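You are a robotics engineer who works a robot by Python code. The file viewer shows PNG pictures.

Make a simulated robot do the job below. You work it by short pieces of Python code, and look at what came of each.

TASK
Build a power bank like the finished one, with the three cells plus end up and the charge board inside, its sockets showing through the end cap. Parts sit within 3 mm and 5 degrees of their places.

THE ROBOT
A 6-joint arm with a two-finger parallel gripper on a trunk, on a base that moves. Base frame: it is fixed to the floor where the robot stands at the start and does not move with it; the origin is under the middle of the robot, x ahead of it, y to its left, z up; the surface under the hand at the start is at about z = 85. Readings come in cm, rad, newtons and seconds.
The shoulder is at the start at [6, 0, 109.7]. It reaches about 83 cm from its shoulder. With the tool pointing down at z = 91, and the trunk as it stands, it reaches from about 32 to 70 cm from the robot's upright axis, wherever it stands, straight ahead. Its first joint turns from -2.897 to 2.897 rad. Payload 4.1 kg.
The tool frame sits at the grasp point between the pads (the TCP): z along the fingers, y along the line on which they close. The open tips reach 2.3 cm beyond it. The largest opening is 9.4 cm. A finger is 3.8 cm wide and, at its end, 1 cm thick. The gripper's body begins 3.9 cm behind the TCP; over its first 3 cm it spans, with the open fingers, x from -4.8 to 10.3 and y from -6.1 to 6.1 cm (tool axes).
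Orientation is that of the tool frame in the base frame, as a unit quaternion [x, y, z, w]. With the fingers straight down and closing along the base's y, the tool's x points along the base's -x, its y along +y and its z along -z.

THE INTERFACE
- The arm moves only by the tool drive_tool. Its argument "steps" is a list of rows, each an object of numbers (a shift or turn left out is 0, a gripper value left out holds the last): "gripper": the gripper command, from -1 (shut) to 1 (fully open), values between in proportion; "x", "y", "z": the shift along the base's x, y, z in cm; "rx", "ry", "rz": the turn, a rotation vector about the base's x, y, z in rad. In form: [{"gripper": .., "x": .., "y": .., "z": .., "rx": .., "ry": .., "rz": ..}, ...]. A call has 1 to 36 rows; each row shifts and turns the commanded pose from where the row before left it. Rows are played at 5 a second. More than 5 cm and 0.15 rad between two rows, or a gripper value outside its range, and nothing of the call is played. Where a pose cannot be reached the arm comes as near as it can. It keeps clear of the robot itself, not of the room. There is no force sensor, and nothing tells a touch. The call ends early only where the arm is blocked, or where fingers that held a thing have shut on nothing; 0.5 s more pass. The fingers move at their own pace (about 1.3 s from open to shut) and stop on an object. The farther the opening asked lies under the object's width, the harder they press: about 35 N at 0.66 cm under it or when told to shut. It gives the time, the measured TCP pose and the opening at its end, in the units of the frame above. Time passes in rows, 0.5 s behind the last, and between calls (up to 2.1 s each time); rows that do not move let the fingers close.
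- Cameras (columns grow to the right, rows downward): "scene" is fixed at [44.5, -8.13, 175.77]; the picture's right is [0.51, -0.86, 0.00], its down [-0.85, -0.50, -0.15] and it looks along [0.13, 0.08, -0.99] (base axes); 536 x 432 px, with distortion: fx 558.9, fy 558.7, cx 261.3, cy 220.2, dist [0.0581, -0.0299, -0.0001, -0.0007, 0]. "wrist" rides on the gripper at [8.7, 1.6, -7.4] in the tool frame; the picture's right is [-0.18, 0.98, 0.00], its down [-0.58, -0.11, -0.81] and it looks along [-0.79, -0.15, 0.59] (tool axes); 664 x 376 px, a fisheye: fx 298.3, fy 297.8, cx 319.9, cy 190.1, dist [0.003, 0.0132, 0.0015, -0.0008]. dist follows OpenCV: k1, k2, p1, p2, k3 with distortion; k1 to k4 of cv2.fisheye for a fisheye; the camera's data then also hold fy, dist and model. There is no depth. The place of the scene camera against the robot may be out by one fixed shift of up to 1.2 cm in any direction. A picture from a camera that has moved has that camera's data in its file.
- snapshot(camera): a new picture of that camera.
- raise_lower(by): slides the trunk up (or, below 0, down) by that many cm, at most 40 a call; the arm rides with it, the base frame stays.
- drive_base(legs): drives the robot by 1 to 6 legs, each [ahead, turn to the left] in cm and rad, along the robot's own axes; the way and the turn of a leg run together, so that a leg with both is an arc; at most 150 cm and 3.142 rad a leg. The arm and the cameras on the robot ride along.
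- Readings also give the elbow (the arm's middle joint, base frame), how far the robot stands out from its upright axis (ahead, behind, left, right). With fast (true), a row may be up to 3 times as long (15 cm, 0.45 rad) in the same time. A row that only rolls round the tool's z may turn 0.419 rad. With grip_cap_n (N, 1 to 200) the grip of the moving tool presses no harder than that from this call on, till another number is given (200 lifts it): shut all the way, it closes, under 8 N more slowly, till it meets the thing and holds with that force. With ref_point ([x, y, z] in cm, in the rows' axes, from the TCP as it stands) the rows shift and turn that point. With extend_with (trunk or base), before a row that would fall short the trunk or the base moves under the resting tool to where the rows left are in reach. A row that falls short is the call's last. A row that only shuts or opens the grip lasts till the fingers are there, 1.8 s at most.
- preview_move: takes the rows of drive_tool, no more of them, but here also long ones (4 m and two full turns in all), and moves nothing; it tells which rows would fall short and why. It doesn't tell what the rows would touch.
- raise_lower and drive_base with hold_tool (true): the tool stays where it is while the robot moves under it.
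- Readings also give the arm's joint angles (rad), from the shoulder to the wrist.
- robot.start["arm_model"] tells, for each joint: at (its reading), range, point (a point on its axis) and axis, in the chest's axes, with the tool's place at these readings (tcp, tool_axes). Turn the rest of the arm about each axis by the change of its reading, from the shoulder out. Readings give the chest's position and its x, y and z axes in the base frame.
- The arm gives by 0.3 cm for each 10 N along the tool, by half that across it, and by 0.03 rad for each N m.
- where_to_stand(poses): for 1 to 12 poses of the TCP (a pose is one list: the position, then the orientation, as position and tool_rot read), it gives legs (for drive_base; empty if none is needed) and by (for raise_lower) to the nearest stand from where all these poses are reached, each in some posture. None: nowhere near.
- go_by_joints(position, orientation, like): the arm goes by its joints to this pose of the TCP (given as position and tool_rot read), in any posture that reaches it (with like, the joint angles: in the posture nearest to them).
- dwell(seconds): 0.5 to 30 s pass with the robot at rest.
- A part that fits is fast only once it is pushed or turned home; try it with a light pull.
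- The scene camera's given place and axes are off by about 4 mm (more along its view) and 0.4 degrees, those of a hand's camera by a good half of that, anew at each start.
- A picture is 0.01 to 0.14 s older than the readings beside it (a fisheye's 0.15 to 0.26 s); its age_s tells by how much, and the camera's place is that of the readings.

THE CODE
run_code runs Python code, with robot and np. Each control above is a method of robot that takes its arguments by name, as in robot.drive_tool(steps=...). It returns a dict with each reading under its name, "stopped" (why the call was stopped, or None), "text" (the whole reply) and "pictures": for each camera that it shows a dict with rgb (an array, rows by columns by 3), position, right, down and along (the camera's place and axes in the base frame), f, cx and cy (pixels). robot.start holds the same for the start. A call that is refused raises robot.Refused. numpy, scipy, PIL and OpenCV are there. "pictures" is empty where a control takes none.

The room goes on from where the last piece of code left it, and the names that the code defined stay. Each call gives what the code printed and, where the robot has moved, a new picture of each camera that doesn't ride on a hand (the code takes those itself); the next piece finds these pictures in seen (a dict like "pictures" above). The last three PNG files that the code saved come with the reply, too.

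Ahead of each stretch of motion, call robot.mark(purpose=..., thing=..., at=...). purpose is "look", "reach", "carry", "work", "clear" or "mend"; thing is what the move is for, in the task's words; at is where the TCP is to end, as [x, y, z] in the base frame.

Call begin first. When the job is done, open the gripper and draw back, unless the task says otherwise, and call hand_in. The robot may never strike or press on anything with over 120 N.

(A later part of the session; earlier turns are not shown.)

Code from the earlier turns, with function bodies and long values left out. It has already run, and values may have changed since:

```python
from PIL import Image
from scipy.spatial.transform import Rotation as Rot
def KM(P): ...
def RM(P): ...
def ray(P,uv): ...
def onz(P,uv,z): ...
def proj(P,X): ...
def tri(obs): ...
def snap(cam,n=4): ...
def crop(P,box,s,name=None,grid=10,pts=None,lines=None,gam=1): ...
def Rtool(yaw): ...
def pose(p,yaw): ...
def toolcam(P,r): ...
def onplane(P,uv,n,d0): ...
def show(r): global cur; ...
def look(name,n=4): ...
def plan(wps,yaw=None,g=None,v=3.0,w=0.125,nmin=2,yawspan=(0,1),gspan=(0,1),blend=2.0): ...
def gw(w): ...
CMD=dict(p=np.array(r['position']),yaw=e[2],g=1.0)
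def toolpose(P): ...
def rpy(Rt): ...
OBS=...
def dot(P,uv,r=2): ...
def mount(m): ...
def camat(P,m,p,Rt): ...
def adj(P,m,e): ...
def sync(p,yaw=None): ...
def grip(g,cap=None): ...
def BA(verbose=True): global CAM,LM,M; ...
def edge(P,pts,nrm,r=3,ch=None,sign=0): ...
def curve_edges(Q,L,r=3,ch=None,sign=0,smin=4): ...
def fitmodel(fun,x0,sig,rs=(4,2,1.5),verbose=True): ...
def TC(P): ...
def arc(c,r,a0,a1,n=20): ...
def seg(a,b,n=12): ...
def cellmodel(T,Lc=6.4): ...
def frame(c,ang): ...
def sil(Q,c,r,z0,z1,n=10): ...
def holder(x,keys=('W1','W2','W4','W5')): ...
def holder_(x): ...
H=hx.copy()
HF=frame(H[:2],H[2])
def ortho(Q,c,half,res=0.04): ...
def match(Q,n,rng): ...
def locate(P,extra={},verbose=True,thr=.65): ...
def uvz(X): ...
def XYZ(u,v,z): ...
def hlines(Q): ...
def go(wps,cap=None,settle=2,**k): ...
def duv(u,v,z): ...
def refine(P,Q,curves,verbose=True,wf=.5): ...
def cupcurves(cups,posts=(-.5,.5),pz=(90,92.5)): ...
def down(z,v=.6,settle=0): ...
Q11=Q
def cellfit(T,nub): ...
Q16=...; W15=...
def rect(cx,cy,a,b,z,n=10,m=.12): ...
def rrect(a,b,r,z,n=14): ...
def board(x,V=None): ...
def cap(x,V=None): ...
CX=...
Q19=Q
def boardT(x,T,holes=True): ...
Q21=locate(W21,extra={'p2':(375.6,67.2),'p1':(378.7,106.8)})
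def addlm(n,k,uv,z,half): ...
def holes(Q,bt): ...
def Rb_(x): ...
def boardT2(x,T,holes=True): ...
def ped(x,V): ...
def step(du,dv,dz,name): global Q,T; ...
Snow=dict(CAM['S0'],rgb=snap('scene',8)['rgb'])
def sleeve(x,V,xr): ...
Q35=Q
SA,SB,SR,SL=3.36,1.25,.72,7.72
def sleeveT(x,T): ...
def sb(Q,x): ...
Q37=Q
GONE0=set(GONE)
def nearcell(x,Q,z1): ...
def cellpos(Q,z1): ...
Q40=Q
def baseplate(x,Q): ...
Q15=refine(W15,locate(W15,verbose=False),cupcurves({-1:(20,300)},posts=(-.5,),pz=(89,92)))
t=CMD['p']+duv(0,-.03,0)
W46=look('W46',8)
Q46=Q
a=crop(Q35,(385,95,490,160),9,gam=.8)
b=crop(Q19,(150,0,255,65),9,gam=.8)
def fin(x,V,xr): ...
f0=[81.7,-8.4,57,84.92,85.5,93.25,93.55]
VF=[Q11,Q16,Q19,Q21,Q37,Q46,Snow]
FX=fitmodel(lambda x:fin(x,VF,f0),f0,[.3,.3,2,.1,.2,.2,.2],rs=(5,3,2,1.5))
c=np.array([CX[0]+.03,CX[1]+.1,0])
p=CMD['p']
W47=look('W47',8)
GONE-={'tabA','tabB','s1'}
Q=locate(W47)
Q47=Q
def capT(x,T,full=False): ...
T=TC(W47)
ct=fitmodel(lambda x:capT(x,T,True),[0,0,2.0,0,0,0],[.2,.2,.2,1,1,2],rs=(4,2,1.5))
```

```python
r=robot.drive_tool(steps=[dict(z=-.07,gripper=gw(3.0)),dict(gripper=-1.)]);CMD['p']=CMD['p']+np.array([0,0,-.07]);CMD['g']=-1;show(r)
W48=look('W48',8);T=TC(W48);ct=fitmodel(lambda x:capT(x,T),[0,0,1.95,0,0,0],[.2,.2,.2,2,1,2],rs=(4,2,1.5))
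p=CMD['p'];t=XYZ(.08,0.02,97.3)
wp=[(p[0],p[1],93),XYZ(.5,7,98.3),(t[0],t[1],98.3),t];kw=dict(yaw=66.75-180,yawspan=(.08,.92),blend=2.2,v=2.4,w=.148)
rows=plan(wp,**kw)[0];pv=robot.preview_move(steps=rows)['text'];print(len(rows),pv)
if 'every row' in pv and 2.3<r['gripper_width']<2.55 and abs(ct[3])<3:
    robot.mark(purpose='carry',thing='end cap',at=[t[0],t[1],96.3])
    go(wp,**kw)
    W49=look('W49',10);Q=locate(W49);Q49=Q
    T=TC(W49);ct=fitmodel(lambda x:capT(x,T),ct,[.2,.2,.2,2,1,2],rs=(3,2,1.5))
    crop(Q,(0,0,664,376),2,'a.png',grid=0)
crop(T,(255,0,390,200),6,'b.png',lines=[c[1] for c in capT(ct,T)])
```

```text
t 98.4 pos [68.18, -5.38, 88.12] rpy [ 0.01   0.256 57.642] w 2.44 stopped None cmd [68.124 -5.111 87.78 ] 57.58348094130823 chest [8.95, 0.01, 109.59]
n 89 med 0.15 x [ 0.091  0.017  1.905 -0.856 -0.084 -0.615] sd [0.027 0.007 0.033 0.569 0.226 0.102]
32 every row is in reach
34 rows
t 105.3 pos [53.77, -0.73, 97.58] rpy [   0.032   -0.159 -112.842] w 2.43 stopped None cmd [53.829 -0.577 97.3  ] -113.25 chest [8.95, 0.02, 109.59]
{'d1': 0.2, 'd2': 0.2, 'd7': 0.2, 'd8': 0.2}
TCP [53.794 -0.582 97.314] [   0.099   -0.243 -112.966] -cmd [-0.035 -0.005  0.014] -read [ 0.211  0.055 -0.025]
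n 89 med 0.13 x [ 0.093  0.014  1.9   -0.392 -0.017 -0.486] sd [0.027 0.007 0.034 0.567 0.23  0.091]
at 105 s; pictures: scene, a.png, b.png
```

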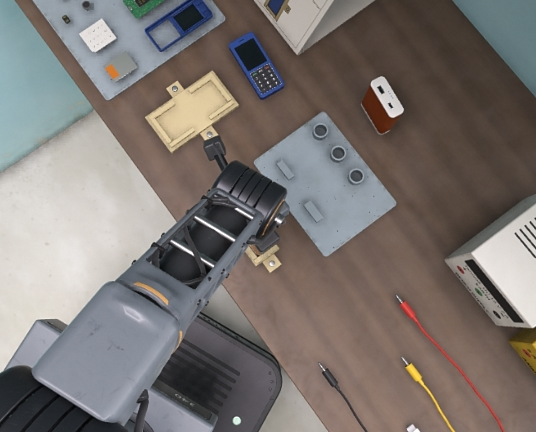

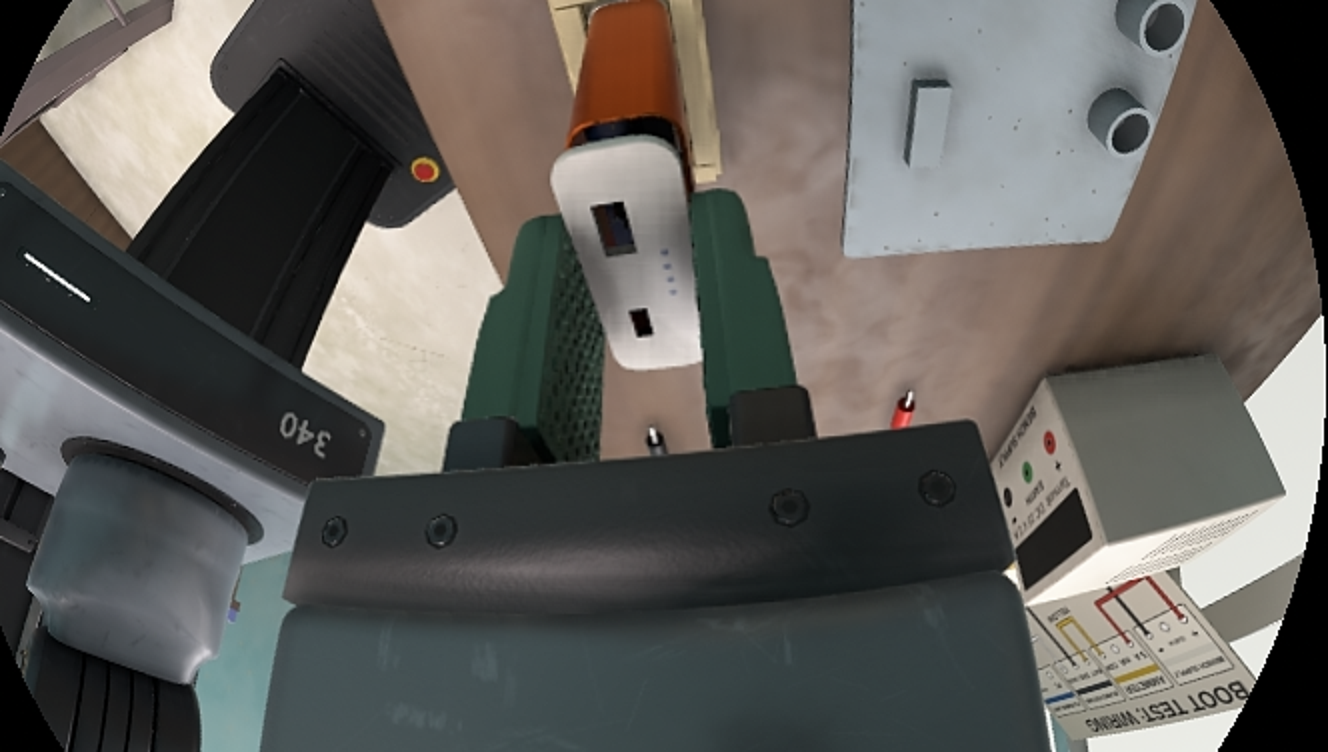

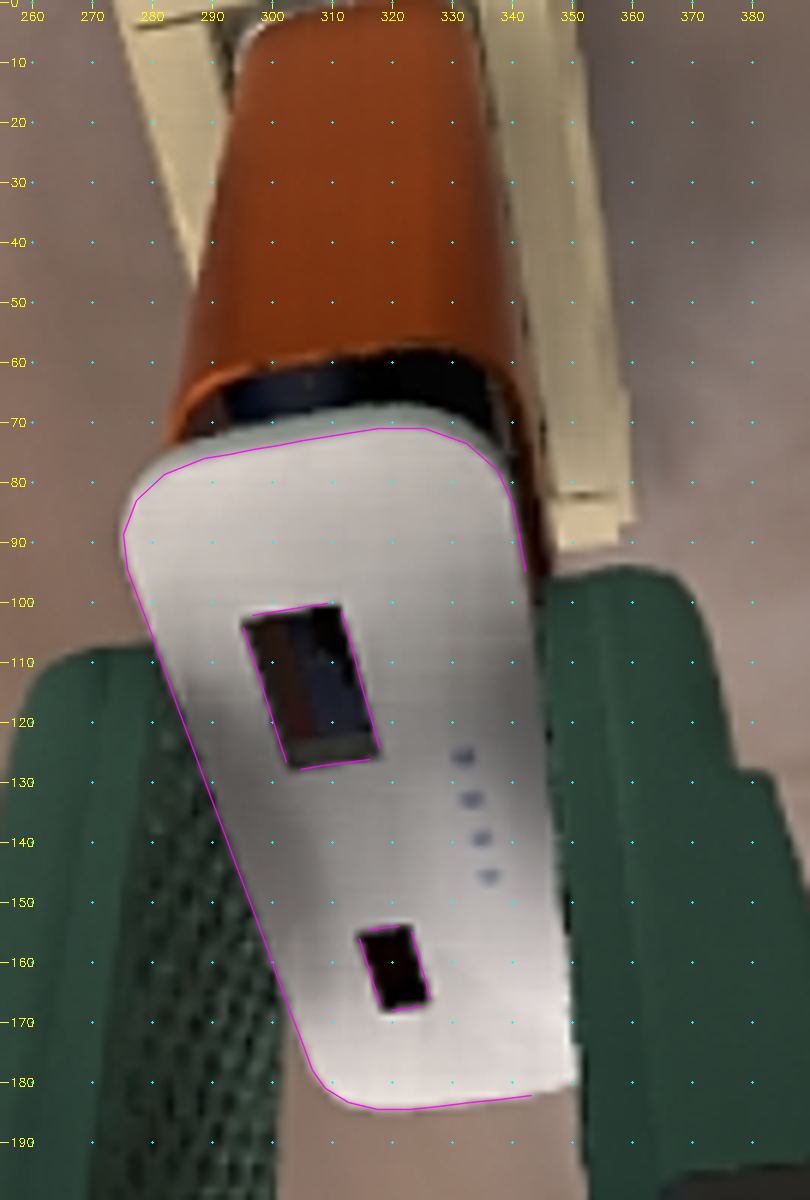

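```python
def sleeveW(x,Q,s):
    # x: u,v,ztop,yaw offset,lean u,lean v ; s=+1 camera at -u, -1 camera at +u
    c=XYZ(x[0],x[1],x[2]);R=Rot.from_euler('z',H[2]+x[3]+(0 if s>0 else 180),degrees=True).as_matrix()
    F=lambda L:L@R.T+c+np.outer(L[:,2]/SL,duv(x[4],x[5],0))
    a,b,r,t=3.335,1.232,.7,.118;B=rrect(a,b,r,-SL);I=rrect(a-t,b-t,r-t,0)
    o=R.T@(Q['position']-c);cc=np.array([-a+r,-b+r]);d=o[:2]-cc;an=np.arctan2(d[1],d[0])+np.arccos(r/np.linalg.norm(d));q=cc+r*np.array([np.cos(an),np.sin(an)])
    g=(0,1,1)
    out=[(Q,F(B[5]),g,-1),(Q,F(seg(B[6][0],B[6][-1],10)),g,-1),(Q,F(B[7][:4]),g,-1),(Q,F(seg((*q,-SL+.2),(*q,-2),16)),g,-1)]
    return out+[(Q,F(L),(1,0,0),-1) for L in([I[5],seg(I[6][0],I[6][-1],10),I[7]]+([I[0][:8],I[4][6:]] if s>0 else []))]
s46=fitmodel(lambda x:sleeveW(x,Q46,1),[0,.05,94.06,0,0,0],[.2,.2,.05,1,.03,.03],rs=(3,2,1.5))
CAM.update(W37=Q37,W47=Q47,W46=Q46,W40=Q40)
for i,uv in enumerate([(124,24.5),(207.5,35.2),(194,45.3),(282.2,36.7),(321.7,36.3)]):
    addlm('e%d'%i,'W47',dot(W47,uv)[0],85.22,.45)
addlm('k1','W47',(395,66),85.85,.6);addlm('k2','W47',(429,60),85.85,.6)
addlm('f1','W46',(271,49),86.12,.7)
Q=locate(W49);Q49=Q
s49=fitmodel(lambda x:sleeveW(x,Q,-1),s46,[.2,.2,.05,.1,.02,.02],rs=(3,2,1.5))
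def cb(Q,x,dz=-.3): return [uvz(Q['tp']+Q['tR']@(Rb_(x)@np.array(p)+x[:3])) for p in((-2.8,0,dz),(2.8,0,dz),(0,0,dz))]
print(cb(Q,ct))
a=crop(Q,(265,0,365,120),6,lines=[c[1] for c in sleeveW(s49,Q,-1)],gam=.7);b=crop(Q46,(255,0,375,240),3,lines=[c[1] for c in sleeveW(s46,Q46,1)],gam=.7)
Image.fromarray(np.hstack([a,b])).save('a.png')
```

```text
n 66 med 0.14 x [-0.053  0.089 94.074 -0.023  0.031  0.03 ] sd [0.018 0.007 0.017 0.175 0.012 0.011]
e0 [-6.665 20.092 85.22 ]
e1 [-4.492 17.275 85.22 ]
e2 [-4.379 17.99  85.22 ]
e3 [-3.263 14.749 85.22 ]
e4 [-2.764 13.42  85.22 ]
k1 [-1.078 11.157 85.85 ]
k2 [-1.014  9.85  85.85 ]
f1 [-3.412  2.097 86.12 ]
{'d1': 0.1, 'd2': 0.2, 'd7': 0.6, 'd8': 0.2, 'e0': 0.1, 'e1': 0.1, 'e2': 0.2, 'e3': 0.3, 'k2': 0.1, 'f1': 0.7}
TCP [53.786 -0.514 97.509] [  -0.094    0.077 -113.121] -cmd [-0.043  0.063  0.209] -read [0.203 0.124 0.17 ]
n 39 med 0.17 x [ 0.025  0.035 94.071 -0.029  0.023  0.014] sd [0.024 0.015 0.046 0.099 0.014 0.02 ]
[array([ 3.017, -0.062, 95.312]), array([-2.582, -0.002, 95.306]), array([ 0.217, -0.032, 95.309])]
at 105 s; pictures: a.png
```

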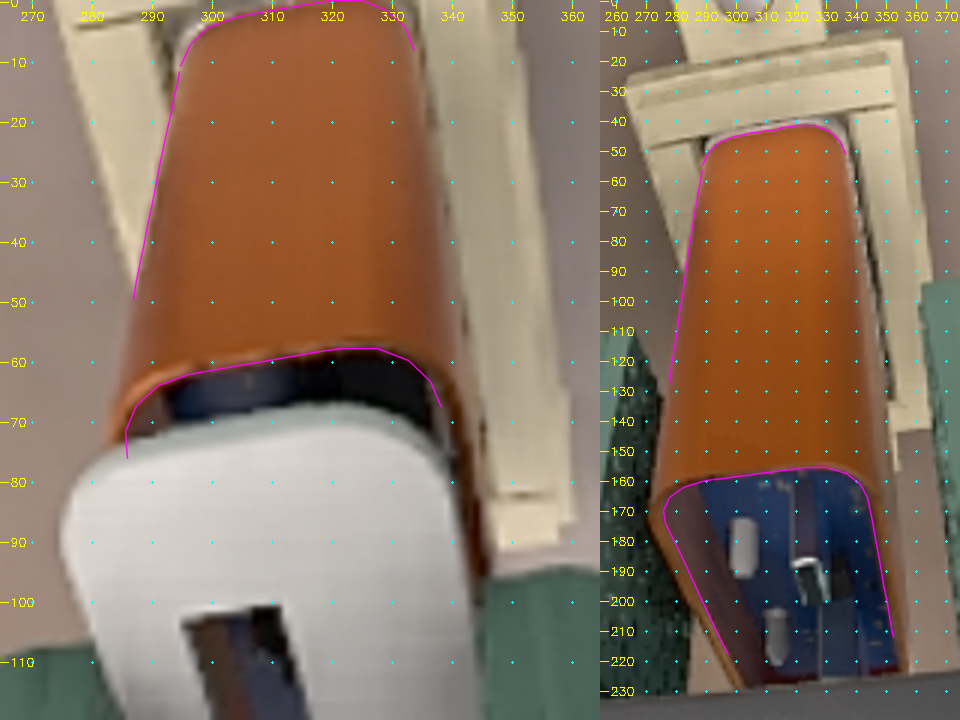

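```python
CAM['W49']=Q49
for n,uv in Q49['mm'].items(): OBS[n]['W49']=uv
addlm('g1','W49',(354,84),86.12,.7)
addlm('g2','W49',(455,82),85.85,.7);addlm('g3','W49',(466,43),85.85,.9);addlm('g4','W49',(424,126),85.22,.8)
go([CMD['p']+duv(-.14,.04,-.62)],yaw=CMD['yaw']-.5)
W50=look('W50',10);Q=locate(W50);Q50=Q
s50=fitmodel(lambda x:sleeveW(x,Q,-1),s49,[.2,.2,.03,.1,.02,.02],rs=(2,1.5,1))
print(cb(Q,ct))
a=crop(Q,(265,0,365,135),6,lines=[c[1] for c in sleeveW(s50,Q,-1)],gam=.7);b=crop(Q,(265,0,365,135),6,gam=.6)
Image.fromarray(np.hstack([a,b])).save('a.png')
```

```text
g1 [-3.622  1.818 86.12 ]
g2 [-4.464  9.878 85.85 ]
g3 [-0.982 10.399 85.85 ]
g4 [-9.568  7.745 85.22 ]
4 rows
t 106.2 pos [53.51, -0.69, 96.87] rpy [  -0.063   -0.096 -113.414] w 2.43 stopped None cmd [53.81  -0.721 96.68 ] -113.75 chest [8.95, 0.01, 109.59]
{'d1': 0.1, 'd2': 0.1, 'd7': 0.2, 'd8': 0.2, 'd10': 0.0, 'e0': 0.0, 'e1': 0.1, 'e2': 0.1, 'e3': 0.2, 'k2': 0.1, 'f1': 0.1, 'g1': 0.3, 'g2': 0.1, 'g3': 0.2, 'g4': 0.0}
TCP [53.734 -0.687 96.82 ] [  -0.049    0.044 -113.549] -cmd [-0.076  0.034  0.14 ] -read [0.254 0.277 0.062]
n 38 med 0.1 x [ 0.011  0.047 94.075 -0.036  0.021  0.014] sd [0.015 0.009 0.027 0.099 0.01  0.013]
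[array([ 2.836, -0.018, 94.621]), array([-2.764,  0.   , 94.619]), array([ 0.036, -0.009, 94.62 ])]
at 106 s; pictures: scene, a.png
```

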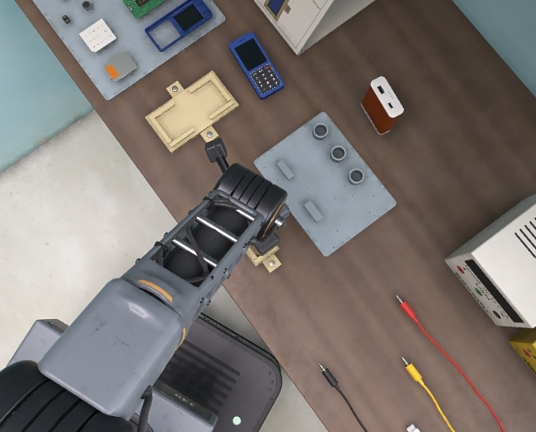

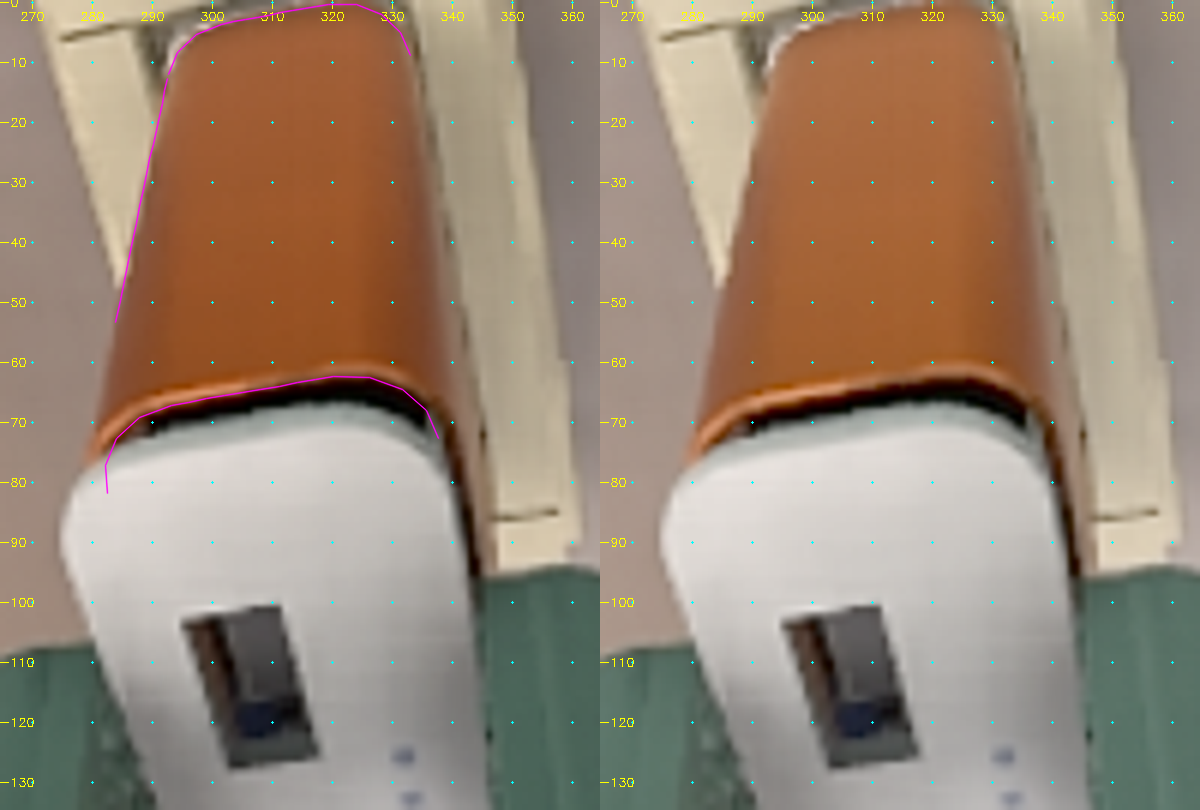

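```python
robot.mark(purpose='work',thing='end cap',at=[53.8,-0.7,96.25])
p=CMD['p'].copy()
go([p+duv(-.01,.04,-.03),p+duv(-.01,.04,-.42)],v=.18,blend=.02)
W51=look('W51',10);Q=locate(W51);Q51=Q
T=TC(W51);c2=fitmodel(lambda x:capT(x,T),ct,[.2,.2,.2,4,3,2],rs=(3,2,1.5))
s51=fitmodel(lambda x:sleeveW(x,Q,-1),s50,[.2,.2,.03,.1,.02,.02],rs=(1.5,1,1))
print(cb(Q,c2))
crop(Q,(255,0,375,195),6,'a.png',gam=.6)
```

```text
6 rows
t 107.5 pos [53.74, -0.93, 96.68] rpy [   0.096   -0.063 -113.414] w 2.43 stopped None cmd [53.843 -0.746 96.26 ] -113.75 chest [8.93, 0.02, 109.59]
{'d1': 0.1, 'd2': 0.1, 'd7': 0.2, 'd8': 0.1, 'e0': 0.1, 'e1': 0.1, 'e2': 0.1, 'e3': 0.1, 'e4': 0.2, 'k2': 0.1, 'g2': 0.1, 'g3': 0.1, 'g4': 0.1}
TCP [53.765 -0.663 96.555] [   0.04     0.236 -113.582] -cmd [-0.078  0.083  0.295] -read [0.068 0.289 0.043]
n 89 med 0.19 x [ 0.066  0.006  1.932 -0.195 -0.174 -0.478] sd [0.03  0.008 0.037 0.586 0.258 0.106]
n 46 med 0.17 x [ 0.086  0.061 94.063 -0.063  0.092  0.033] sd [0.018 0.012 0.032 0.103 0.011 0.019]
[array([ 2.85 , -0.002, 94.326]), array([-2.75 ,  0.012, 94.32 ]), array([ 0.05 ,  0.005, 94.323])]
at 108 s; pictures: scene, a.png
```

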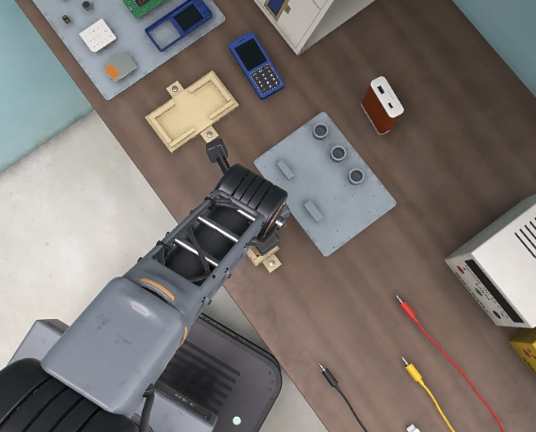

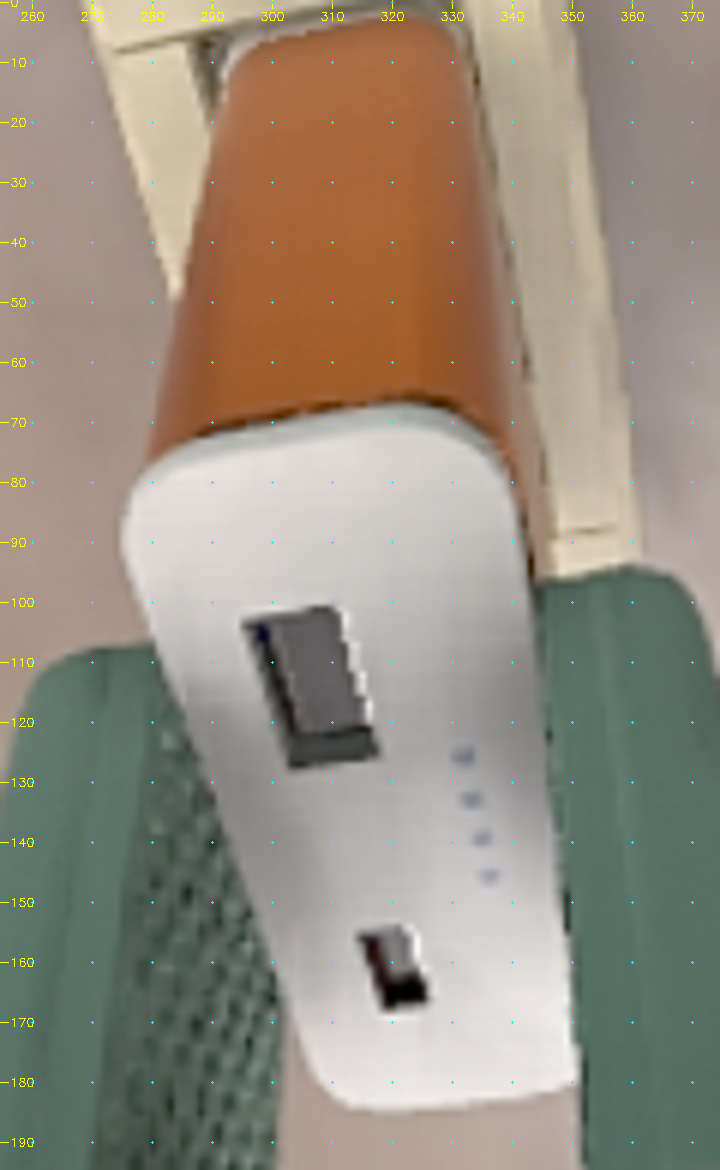

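```python
F=lambda L:L@Rb_(ct).T+ct[:3]
Ls=[F(L) for L in rect(CX[8],CX[9],CX[10],CX[11],-.3,4,0)+rect(CX[12],CX[9],CX[13],CX[14],-.3,4,0)]
a=crop(T,(288,92,335,175),12,gam=.6);b=crop(T,(288,92,335,175),12,gam=.6,lines=Ls)
Image.fromarray(np.hstack([a,b])).save('a.png')
Ls=[F(L) for dz in(-.3,-.58) for L in rrect(3.33,1.235,.7,dz)]
a=crop(T,(270,55,355,105),12,gam=.6);b=crop(T,(270,55,355,105),12,gam=.6,lines=Ls)
Image.fromarray(np.vstack([a,b])).save('b.png')
```

```text
at 108 s; pictures: a.png, b.png
```

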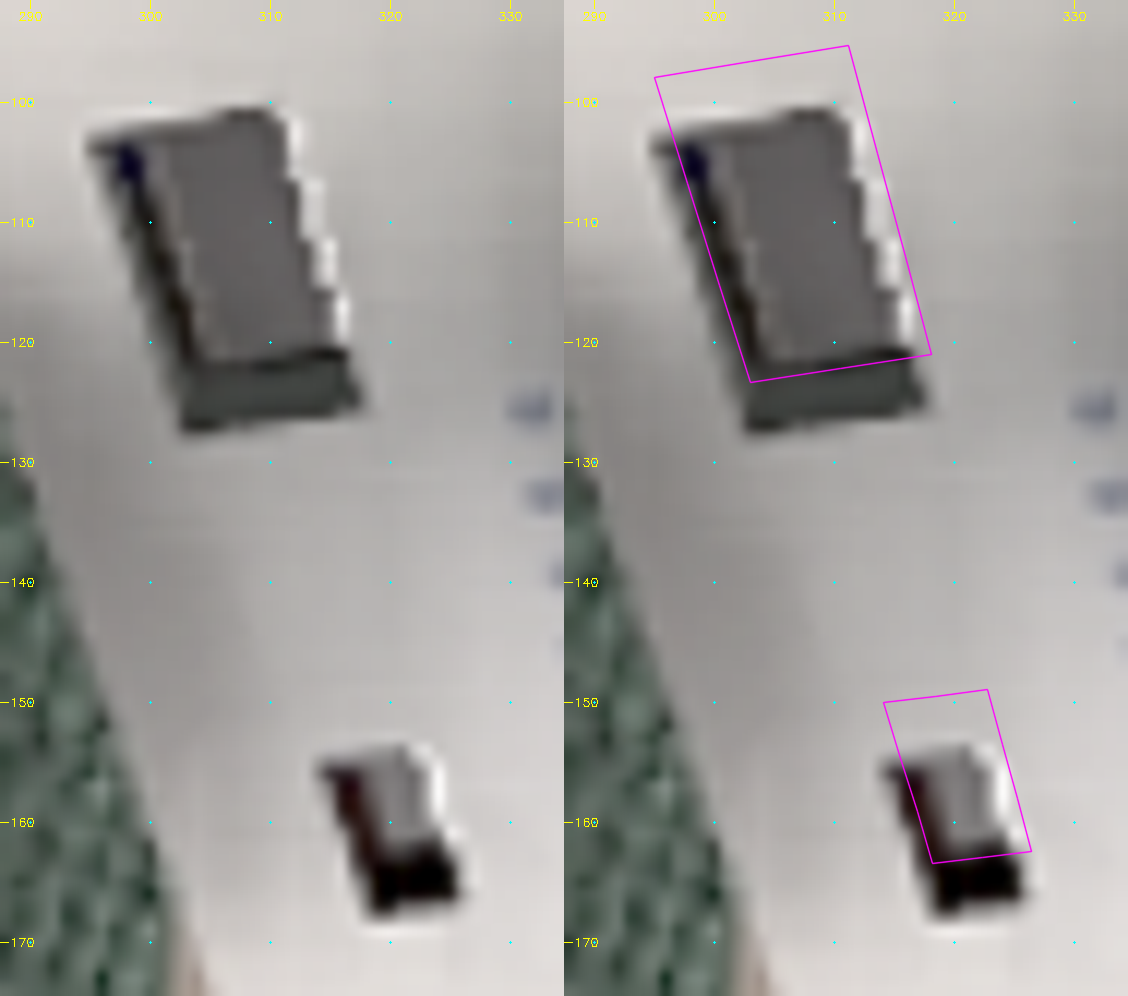

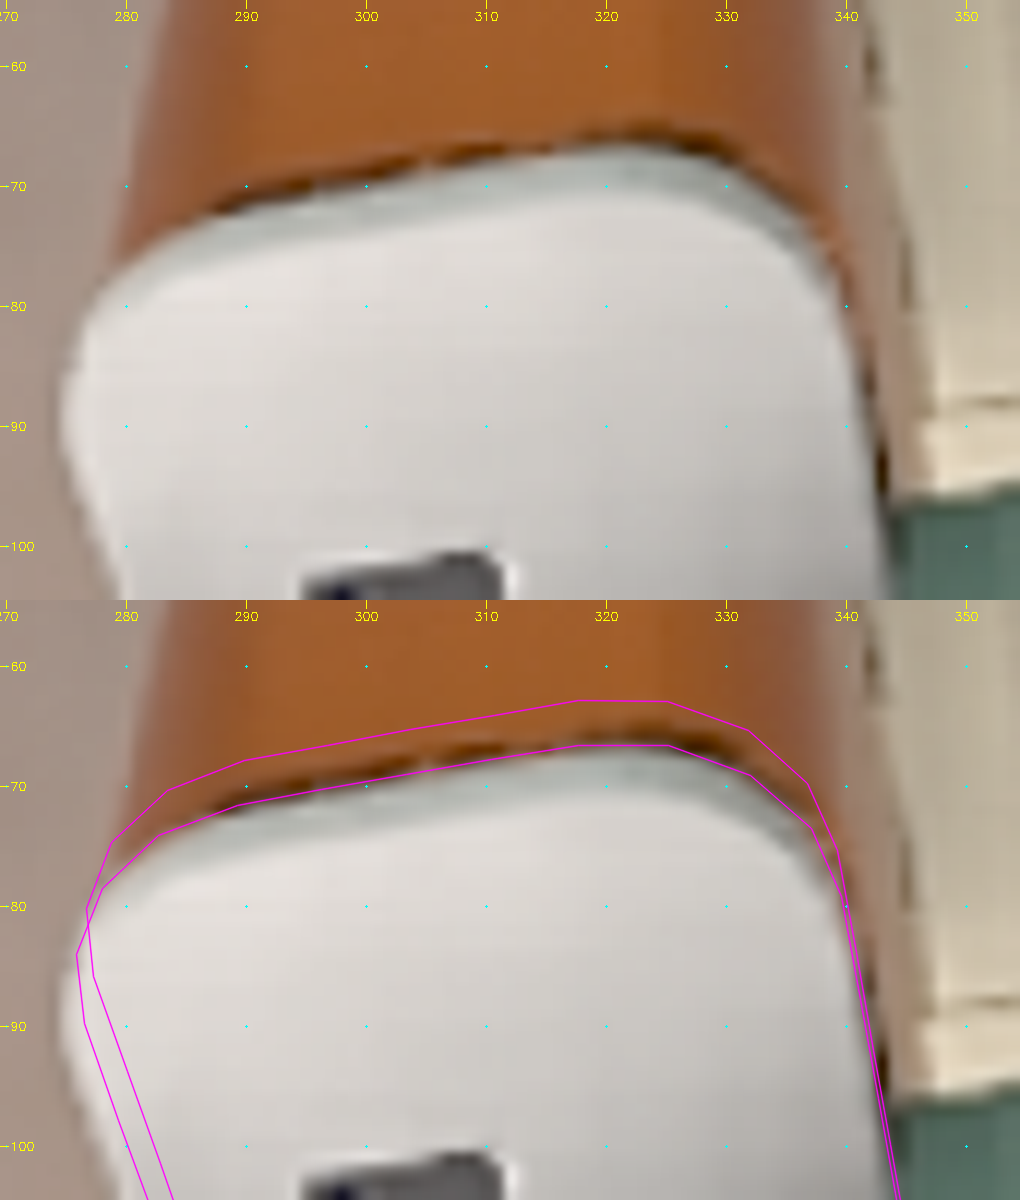

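```python
p=CMD['p'].copy()
def rows_(L,settle=2):
    rows=[]
    for d in L:
        q=duv(*d);rows.append(dict(x=float(q[0]),y=float(q[1]),z=float(q[2])));CMD['p']=CMD['p']+q
    r=robot.drive_tool(steps=rows+[dict(x=0.)]*settle);show(r);return r
rows_([(0,.02,.2),(0,.045,0),(0,0,-.15),(0,0,-.1)])
W52=look('W52',10);Q=locate(W52);Q52=Q
T=TC(W52);c2=fitmodel(lambda x:capT(x,T),ct,[.2,.2,.2,4,3,2],rs=(3,2,1.5))
print(cb(Q,ct))
a=crop(T,(265,0,365,180),6,gam=.6);b=crop(W51,(265,0,365,180),6,gam=.6)
Image.fromarray(np.hstack([b,a])).save('a.png')
a=crop(T,(270,55,355,105),12,gam=.6);b=crop(T,(270,55,355,105),12,gam=.6,lines=Ls)
Image.fromarray(np.vstack([a,b])).save('b.png')
```

```text
t 108.8 pos [53.75, -0.86, 96.59] rpy [   0.       0.    -113.414] w 2.43 stopped None cmd [53.903 -0.772 96.21 ] -113.75 chest [8.92, 0.02, 109.6]
{'d1': 0.1, 'd2': 0.0, 'd7': 0.2, 'd8': 0.1, 'e0': 0.1, 'e1': 0.0, 'e2': 0.1, 'e3': 0.1, 'e4': 0.1, 'k2': 0.1, 'g2': 0.2, 'g3': 0.1, 'g4': 0.1}
TCP [53.827 -0.684 96.551] [  -0.056    0.194 -113.595] -cmd [-0.076  0.088  0.341] -read [0.107 0.229 0.073]
n 84 med 0.16 x [ 0.064  0.007  1.935 -0.184 -0.188 -0.477] sd [0.029 0.008 0.035 0.58  0.241 0.099]
[array([ 2.881,  0.069, 94.359]), array([-2.719,  0.082, 94.342]), array([ 0.081,  0.075, 94.35 ])]
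at 109 s; pictures: scene, a.png, b.png
```

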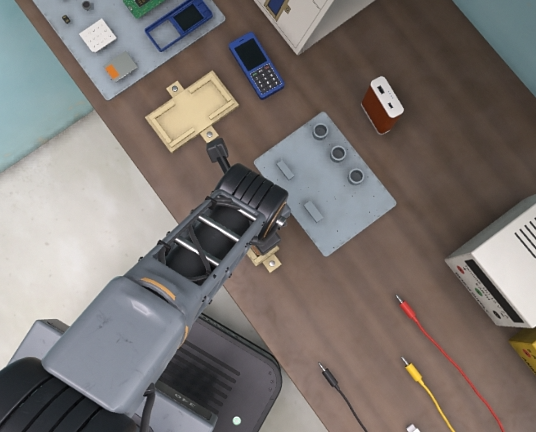

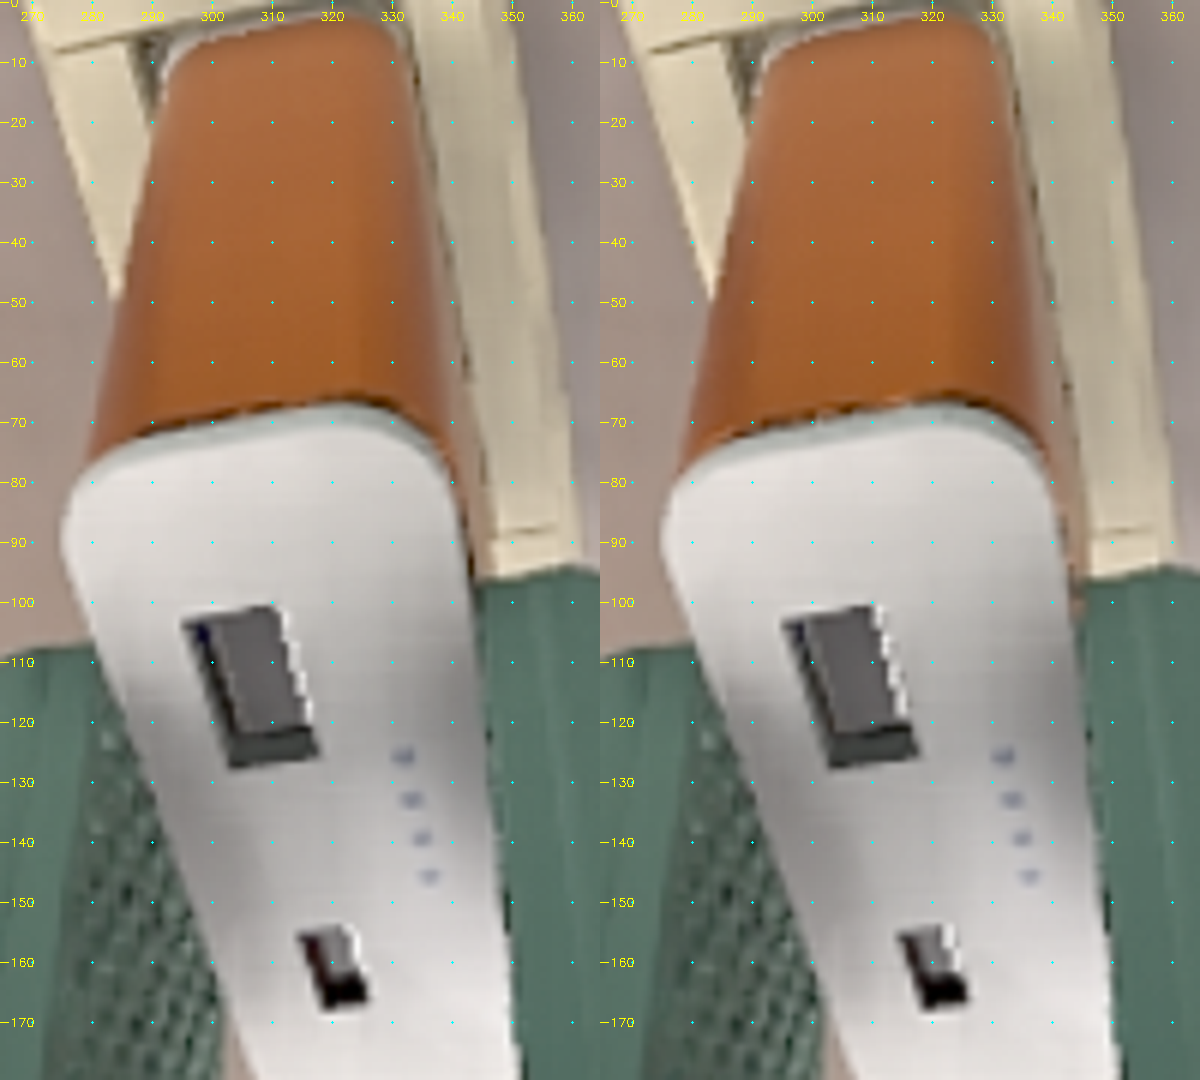

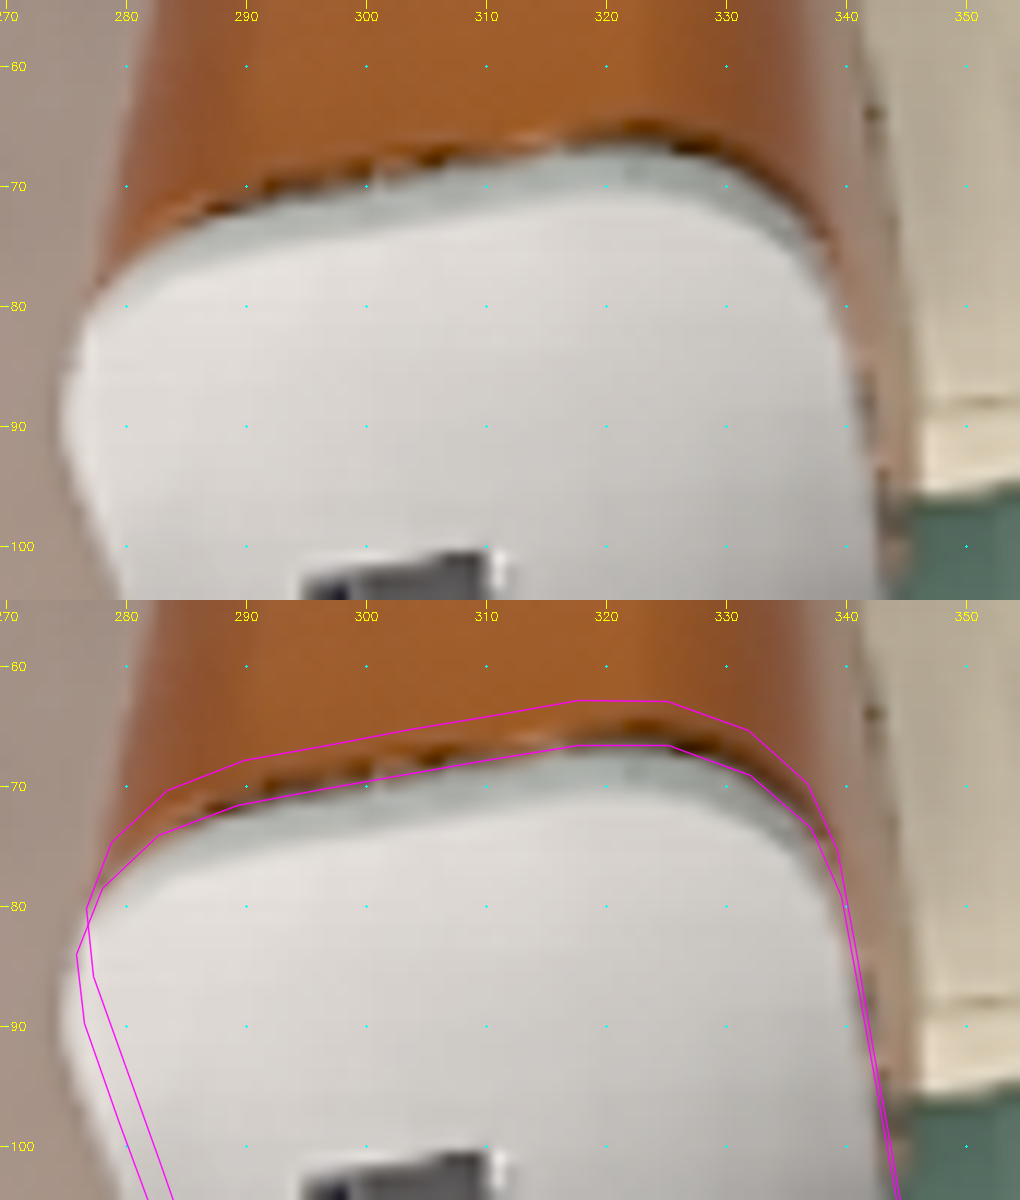

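```python
rows_([(-.015,.006,.27),(-.05,.02,0),(0,0,-.17),(0,0,-.15)])
W53=look('W53',10);Q=locate(W53);Q53=Q
T=TC(W53);c2=fitmodel(lambda x:capT(x,T),ct,[.2,.2,.2,4,3,2],rs=(3,2,1.5))
print(cb(Q,ct))
a=crop(T,(265,0,365,180),6,gam=.6);b=crop(W52,(265,0,365,180),6,gam=.6)
Image.fromarray(np.hstack([b,a])).save('a.png')
a=crop(T,(270,55,355,105),12,gam=.6);b=crop(T,(270,55,355,105),12,gam=.6,lines=Ls)
Image.fromarray(np.vstack([a,b])).save('b.png')
```

```text
t 110.1 pos [53.72, -0.87, 96.59] rpy [   0.       0.    -113.414] w 2.43 stopped None cmd [53.901 -0.842 96.16 ] -113.75 chest [8.93, 0.03, 109.6]
{'d1': 0.1, 'd2': 0.0, 'd7': 0.3, 'd8': 0.2, 'e0': 0.1, 'e1': 0.1, 'e2': 0.1, 'e3': 0.2, 'e4': 0.1, 'k2': 0.0, 'f1': 3.0, 'g2': 0.1, 'g3': 0.0, 'g4': 0.0}
TCP [53.847 -0.712 96.538] [  -0.113    0.161 -113.533] -cmd [-0.054  0.13   0.378] -read [0.153 0.217 0.054]
n 81 med 0.16 x [ 0.07   0.008  1.928 -0.243 -0.146 -0.437] sd [0.031 0.008 0.038 0.585 0.258 0.106]
[array([ 2.862,  0.092, 94.345]), array([-2.738,  0.112, 94.331]), array([ 0.062,  0.102, 94.338])]
at 110 s; pictures: scene, a.png, b.png
```

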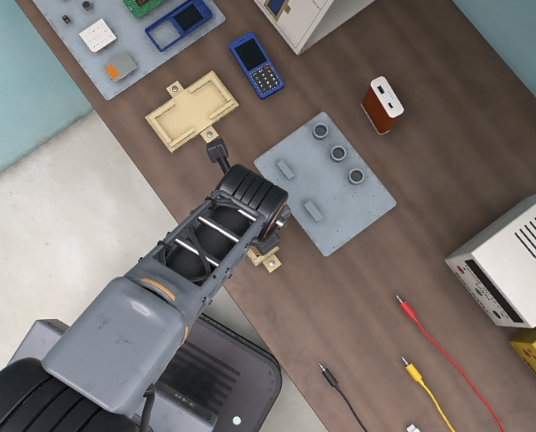

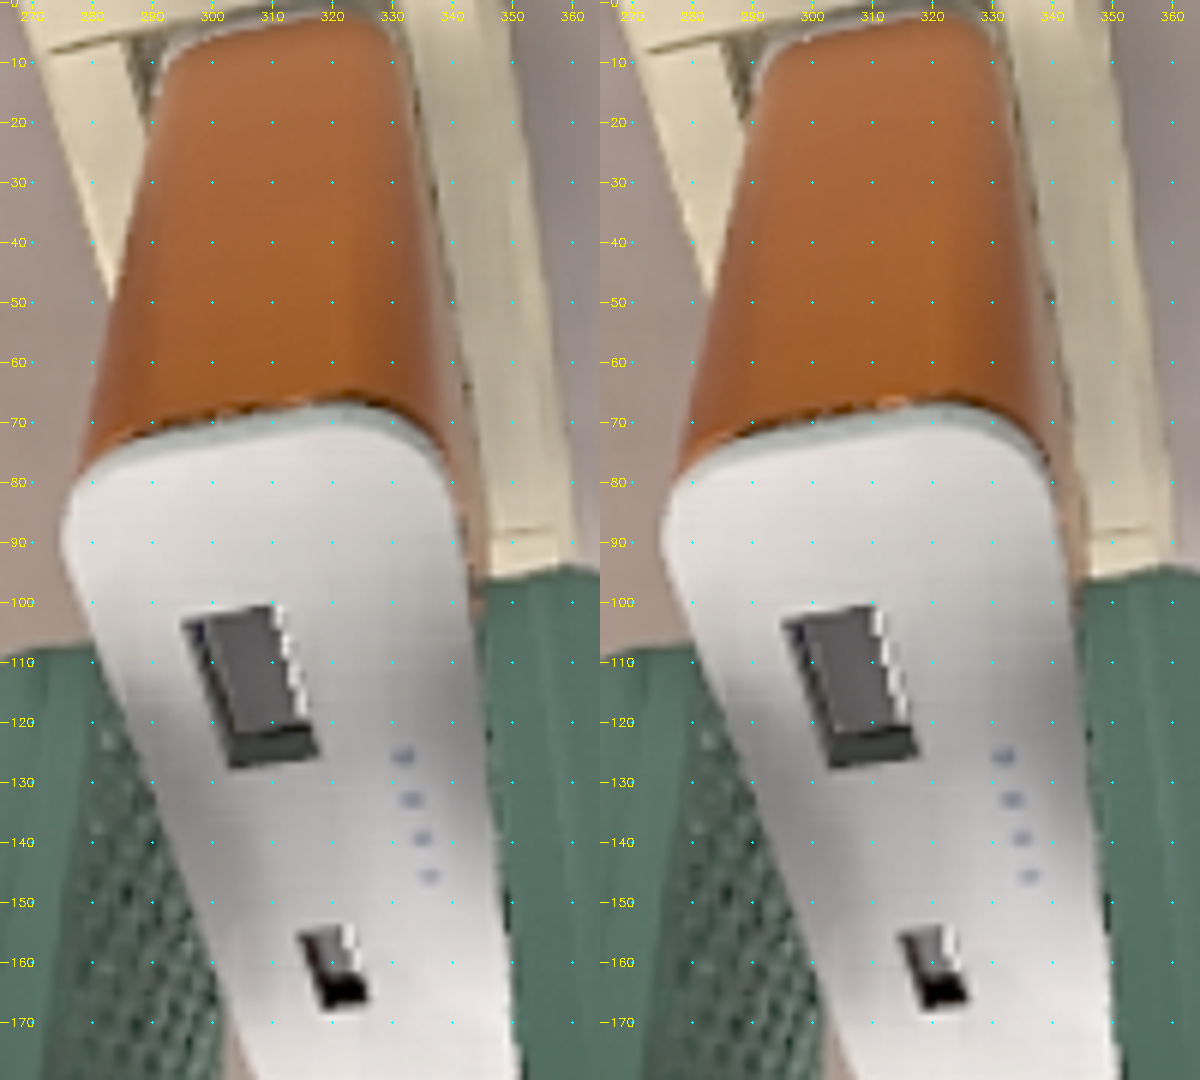

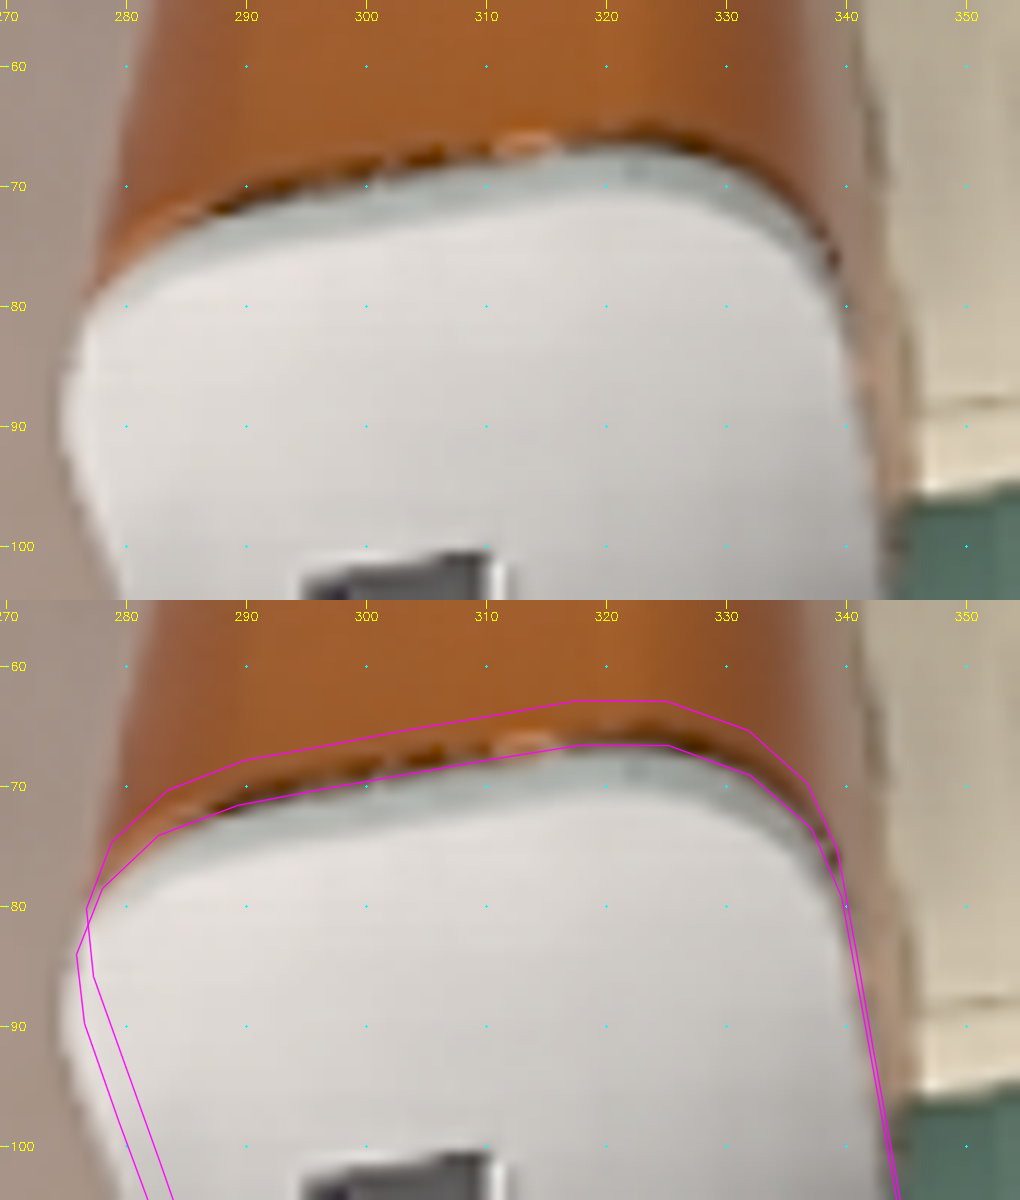

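```python
rows_([(-.01,-.01,-.2),(0,0,-.2),(0,0,-.2)])
W54=look('W54',10);Q=locate(W54);Q54=Q
T=TC(W54);c2=fitmodel(lambda x:capT(x,T),ct,[.2,.2,.2,4,3,2],rs=(3,2,1.5))
print(cb(Q,c2))
a=crop(T,(265,0,365,190),6,gam=.6);b=crop(W53,(265,0,365,190),6,gam=.6)
Image.fromarray(np.hstack([b,a])).save('a.png')
```

```text
t 111.2 pos [53.89, -0.9, 96.52] rpy [   0.033   -0.159 -113.414] w 2.43 stopped None cmd [53.888 -0.847 95.56 ] -113.75 chest [8.96, -0.01, 109.69]
{'d1': 0.0, 'd2': 0.0, 'd7': 0.2, 'd8': 0.1, 'd10': 0.1, 'e0': 0.1, 'e1': 0.0, 'e2': 0.1, 'e3': 0.2, 'e4': 0.3, 'k2': 0.1, 'g2': 0.4, 'g3': 0.0, 'g4': 0.1}
TCP [53.904 -0.705 96.508] [  -0.031    0.158 -113.588] -cmd [0.016 0.142 0.948] -read [0.192 0.312 0.09 ]
n 79 med 0.15 x [ 0.067  0.008  1.932 -0.111 -0.182 -0.432] sd [0.031 0.008 0.038 0.596 0.262 0.105]
[array([ 2.863,  0.143, 94.275]), array([-2.737,  0.152, 94.278]), array([ 0.063,  0.147, 94.277])]
at 111 s; pictures: scene, a.png
```

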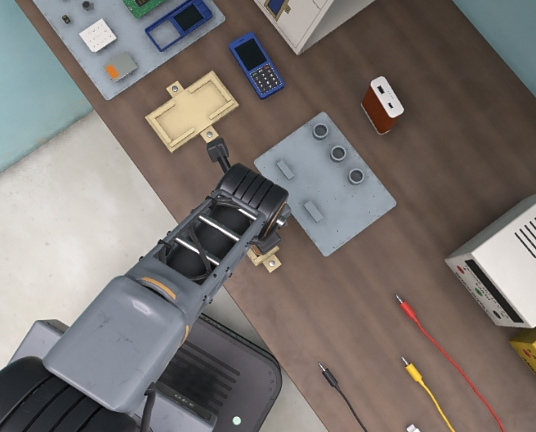

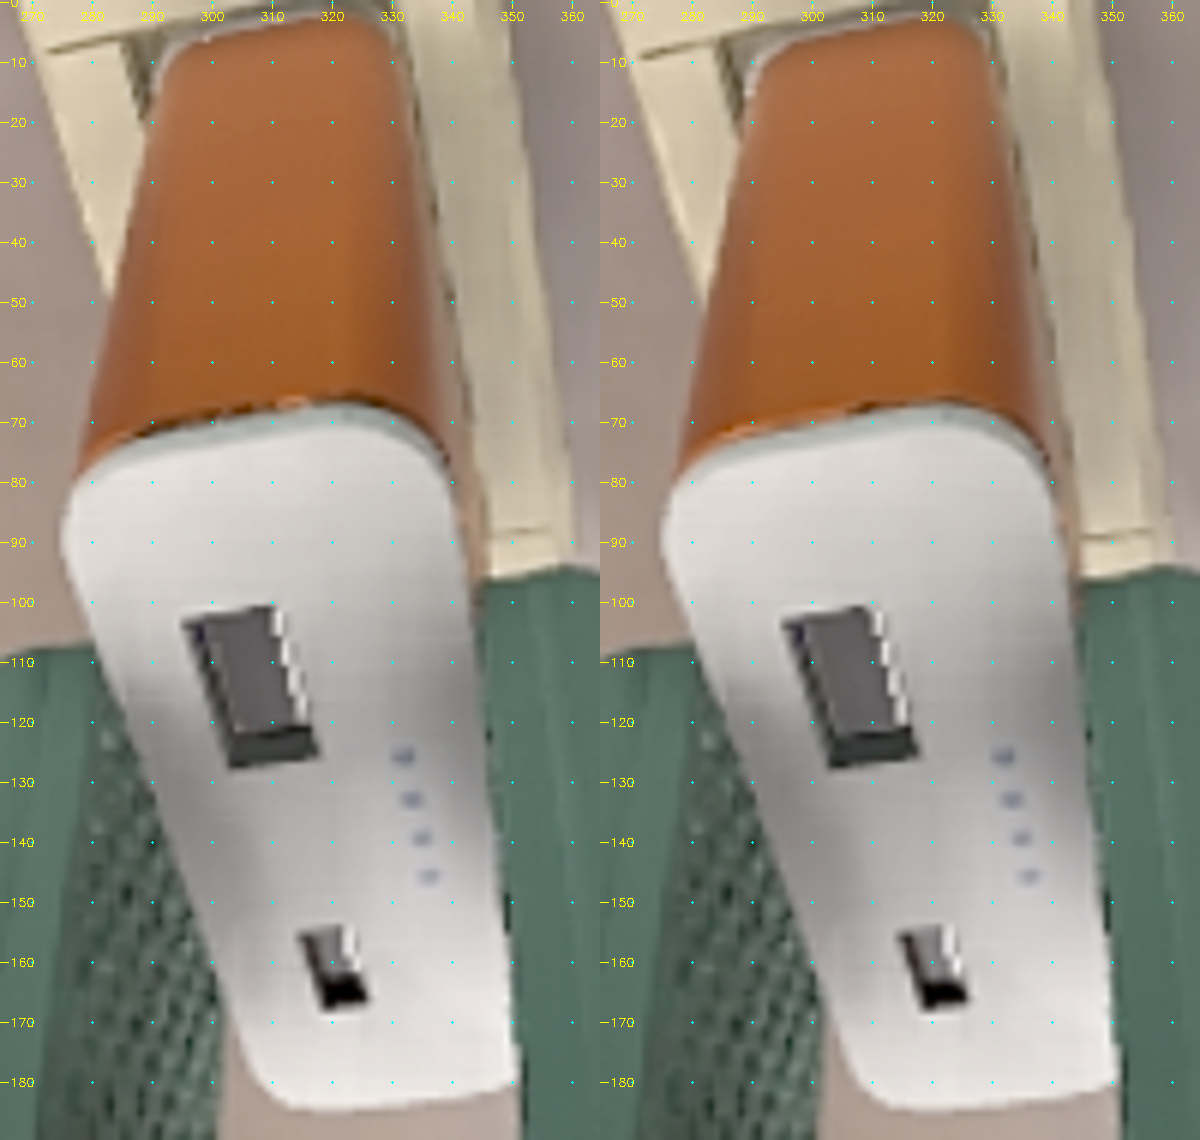

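```python
r=robot.drive_tool(steps=[dict(z=.4),dict(z=.35),dict(gripper=gw(3.2))]);CMD['p']=CMD['p']+np.array([0,0,.75]);CMD['g']=gw(3.2);show(r)
W55=look('W55',10);Q=locate(W55);Q55=Q
T=TC(W55);c2=fitmodel(lambda x:capT(x,T,True),ct,[.2,.2,.2,4,3,2],rs=(4,2,1.5))
print(cb(Q,c2))
a=crop(T,(265,0,365,190),6,gam=.6);b=crop(W54,(265,0,365,190),6,gam=.6)
Image.fromarray(np.hstack([b,a])).save('a.png')
```

```text
t 112.3 pos [53.77, -0.96, 96.56] rpy [   0.       0.    -113.414] w 3.23 stopped None cmd [53.888 -0.847 96.31 ] -113.75 chest [8.89, 0.02, 109.71]
{'d1': 0.2, 'd2': 0.1, 'd7': 0.3, 'd8': 0.3, 'd10': 0.1, 'e0': 0.1, 'e1': 0.1, 'e2': 0.1, 'e3': 0.1, 'e4': 0.0, 'k2': 0.1, 'f1': 1.3, 'g1': 0.8, 'g2': 0.4, 'g3': 0.1, 'g4': 0.3}
TCP [53.901 -0.817 96.45 ] [  -0.168    0.187 -113.451] -cmd [0.013 0.03  0.14 ] -read [ 0.063  0.237 -0.094]
n 99 med 0.14 x [ 0.111 -0.08   1.87   0.189 -0.1   -0.194] sd [0.018 0.005 0.022 0.428 0.167 0.078]
[array([ 2.805,  0.094, 94.285]), array([-2.795,  0.093, 94.277]), array([ 0.005,  0.094, 94.281])]
at 112 s; pictures: scene, a.png
```

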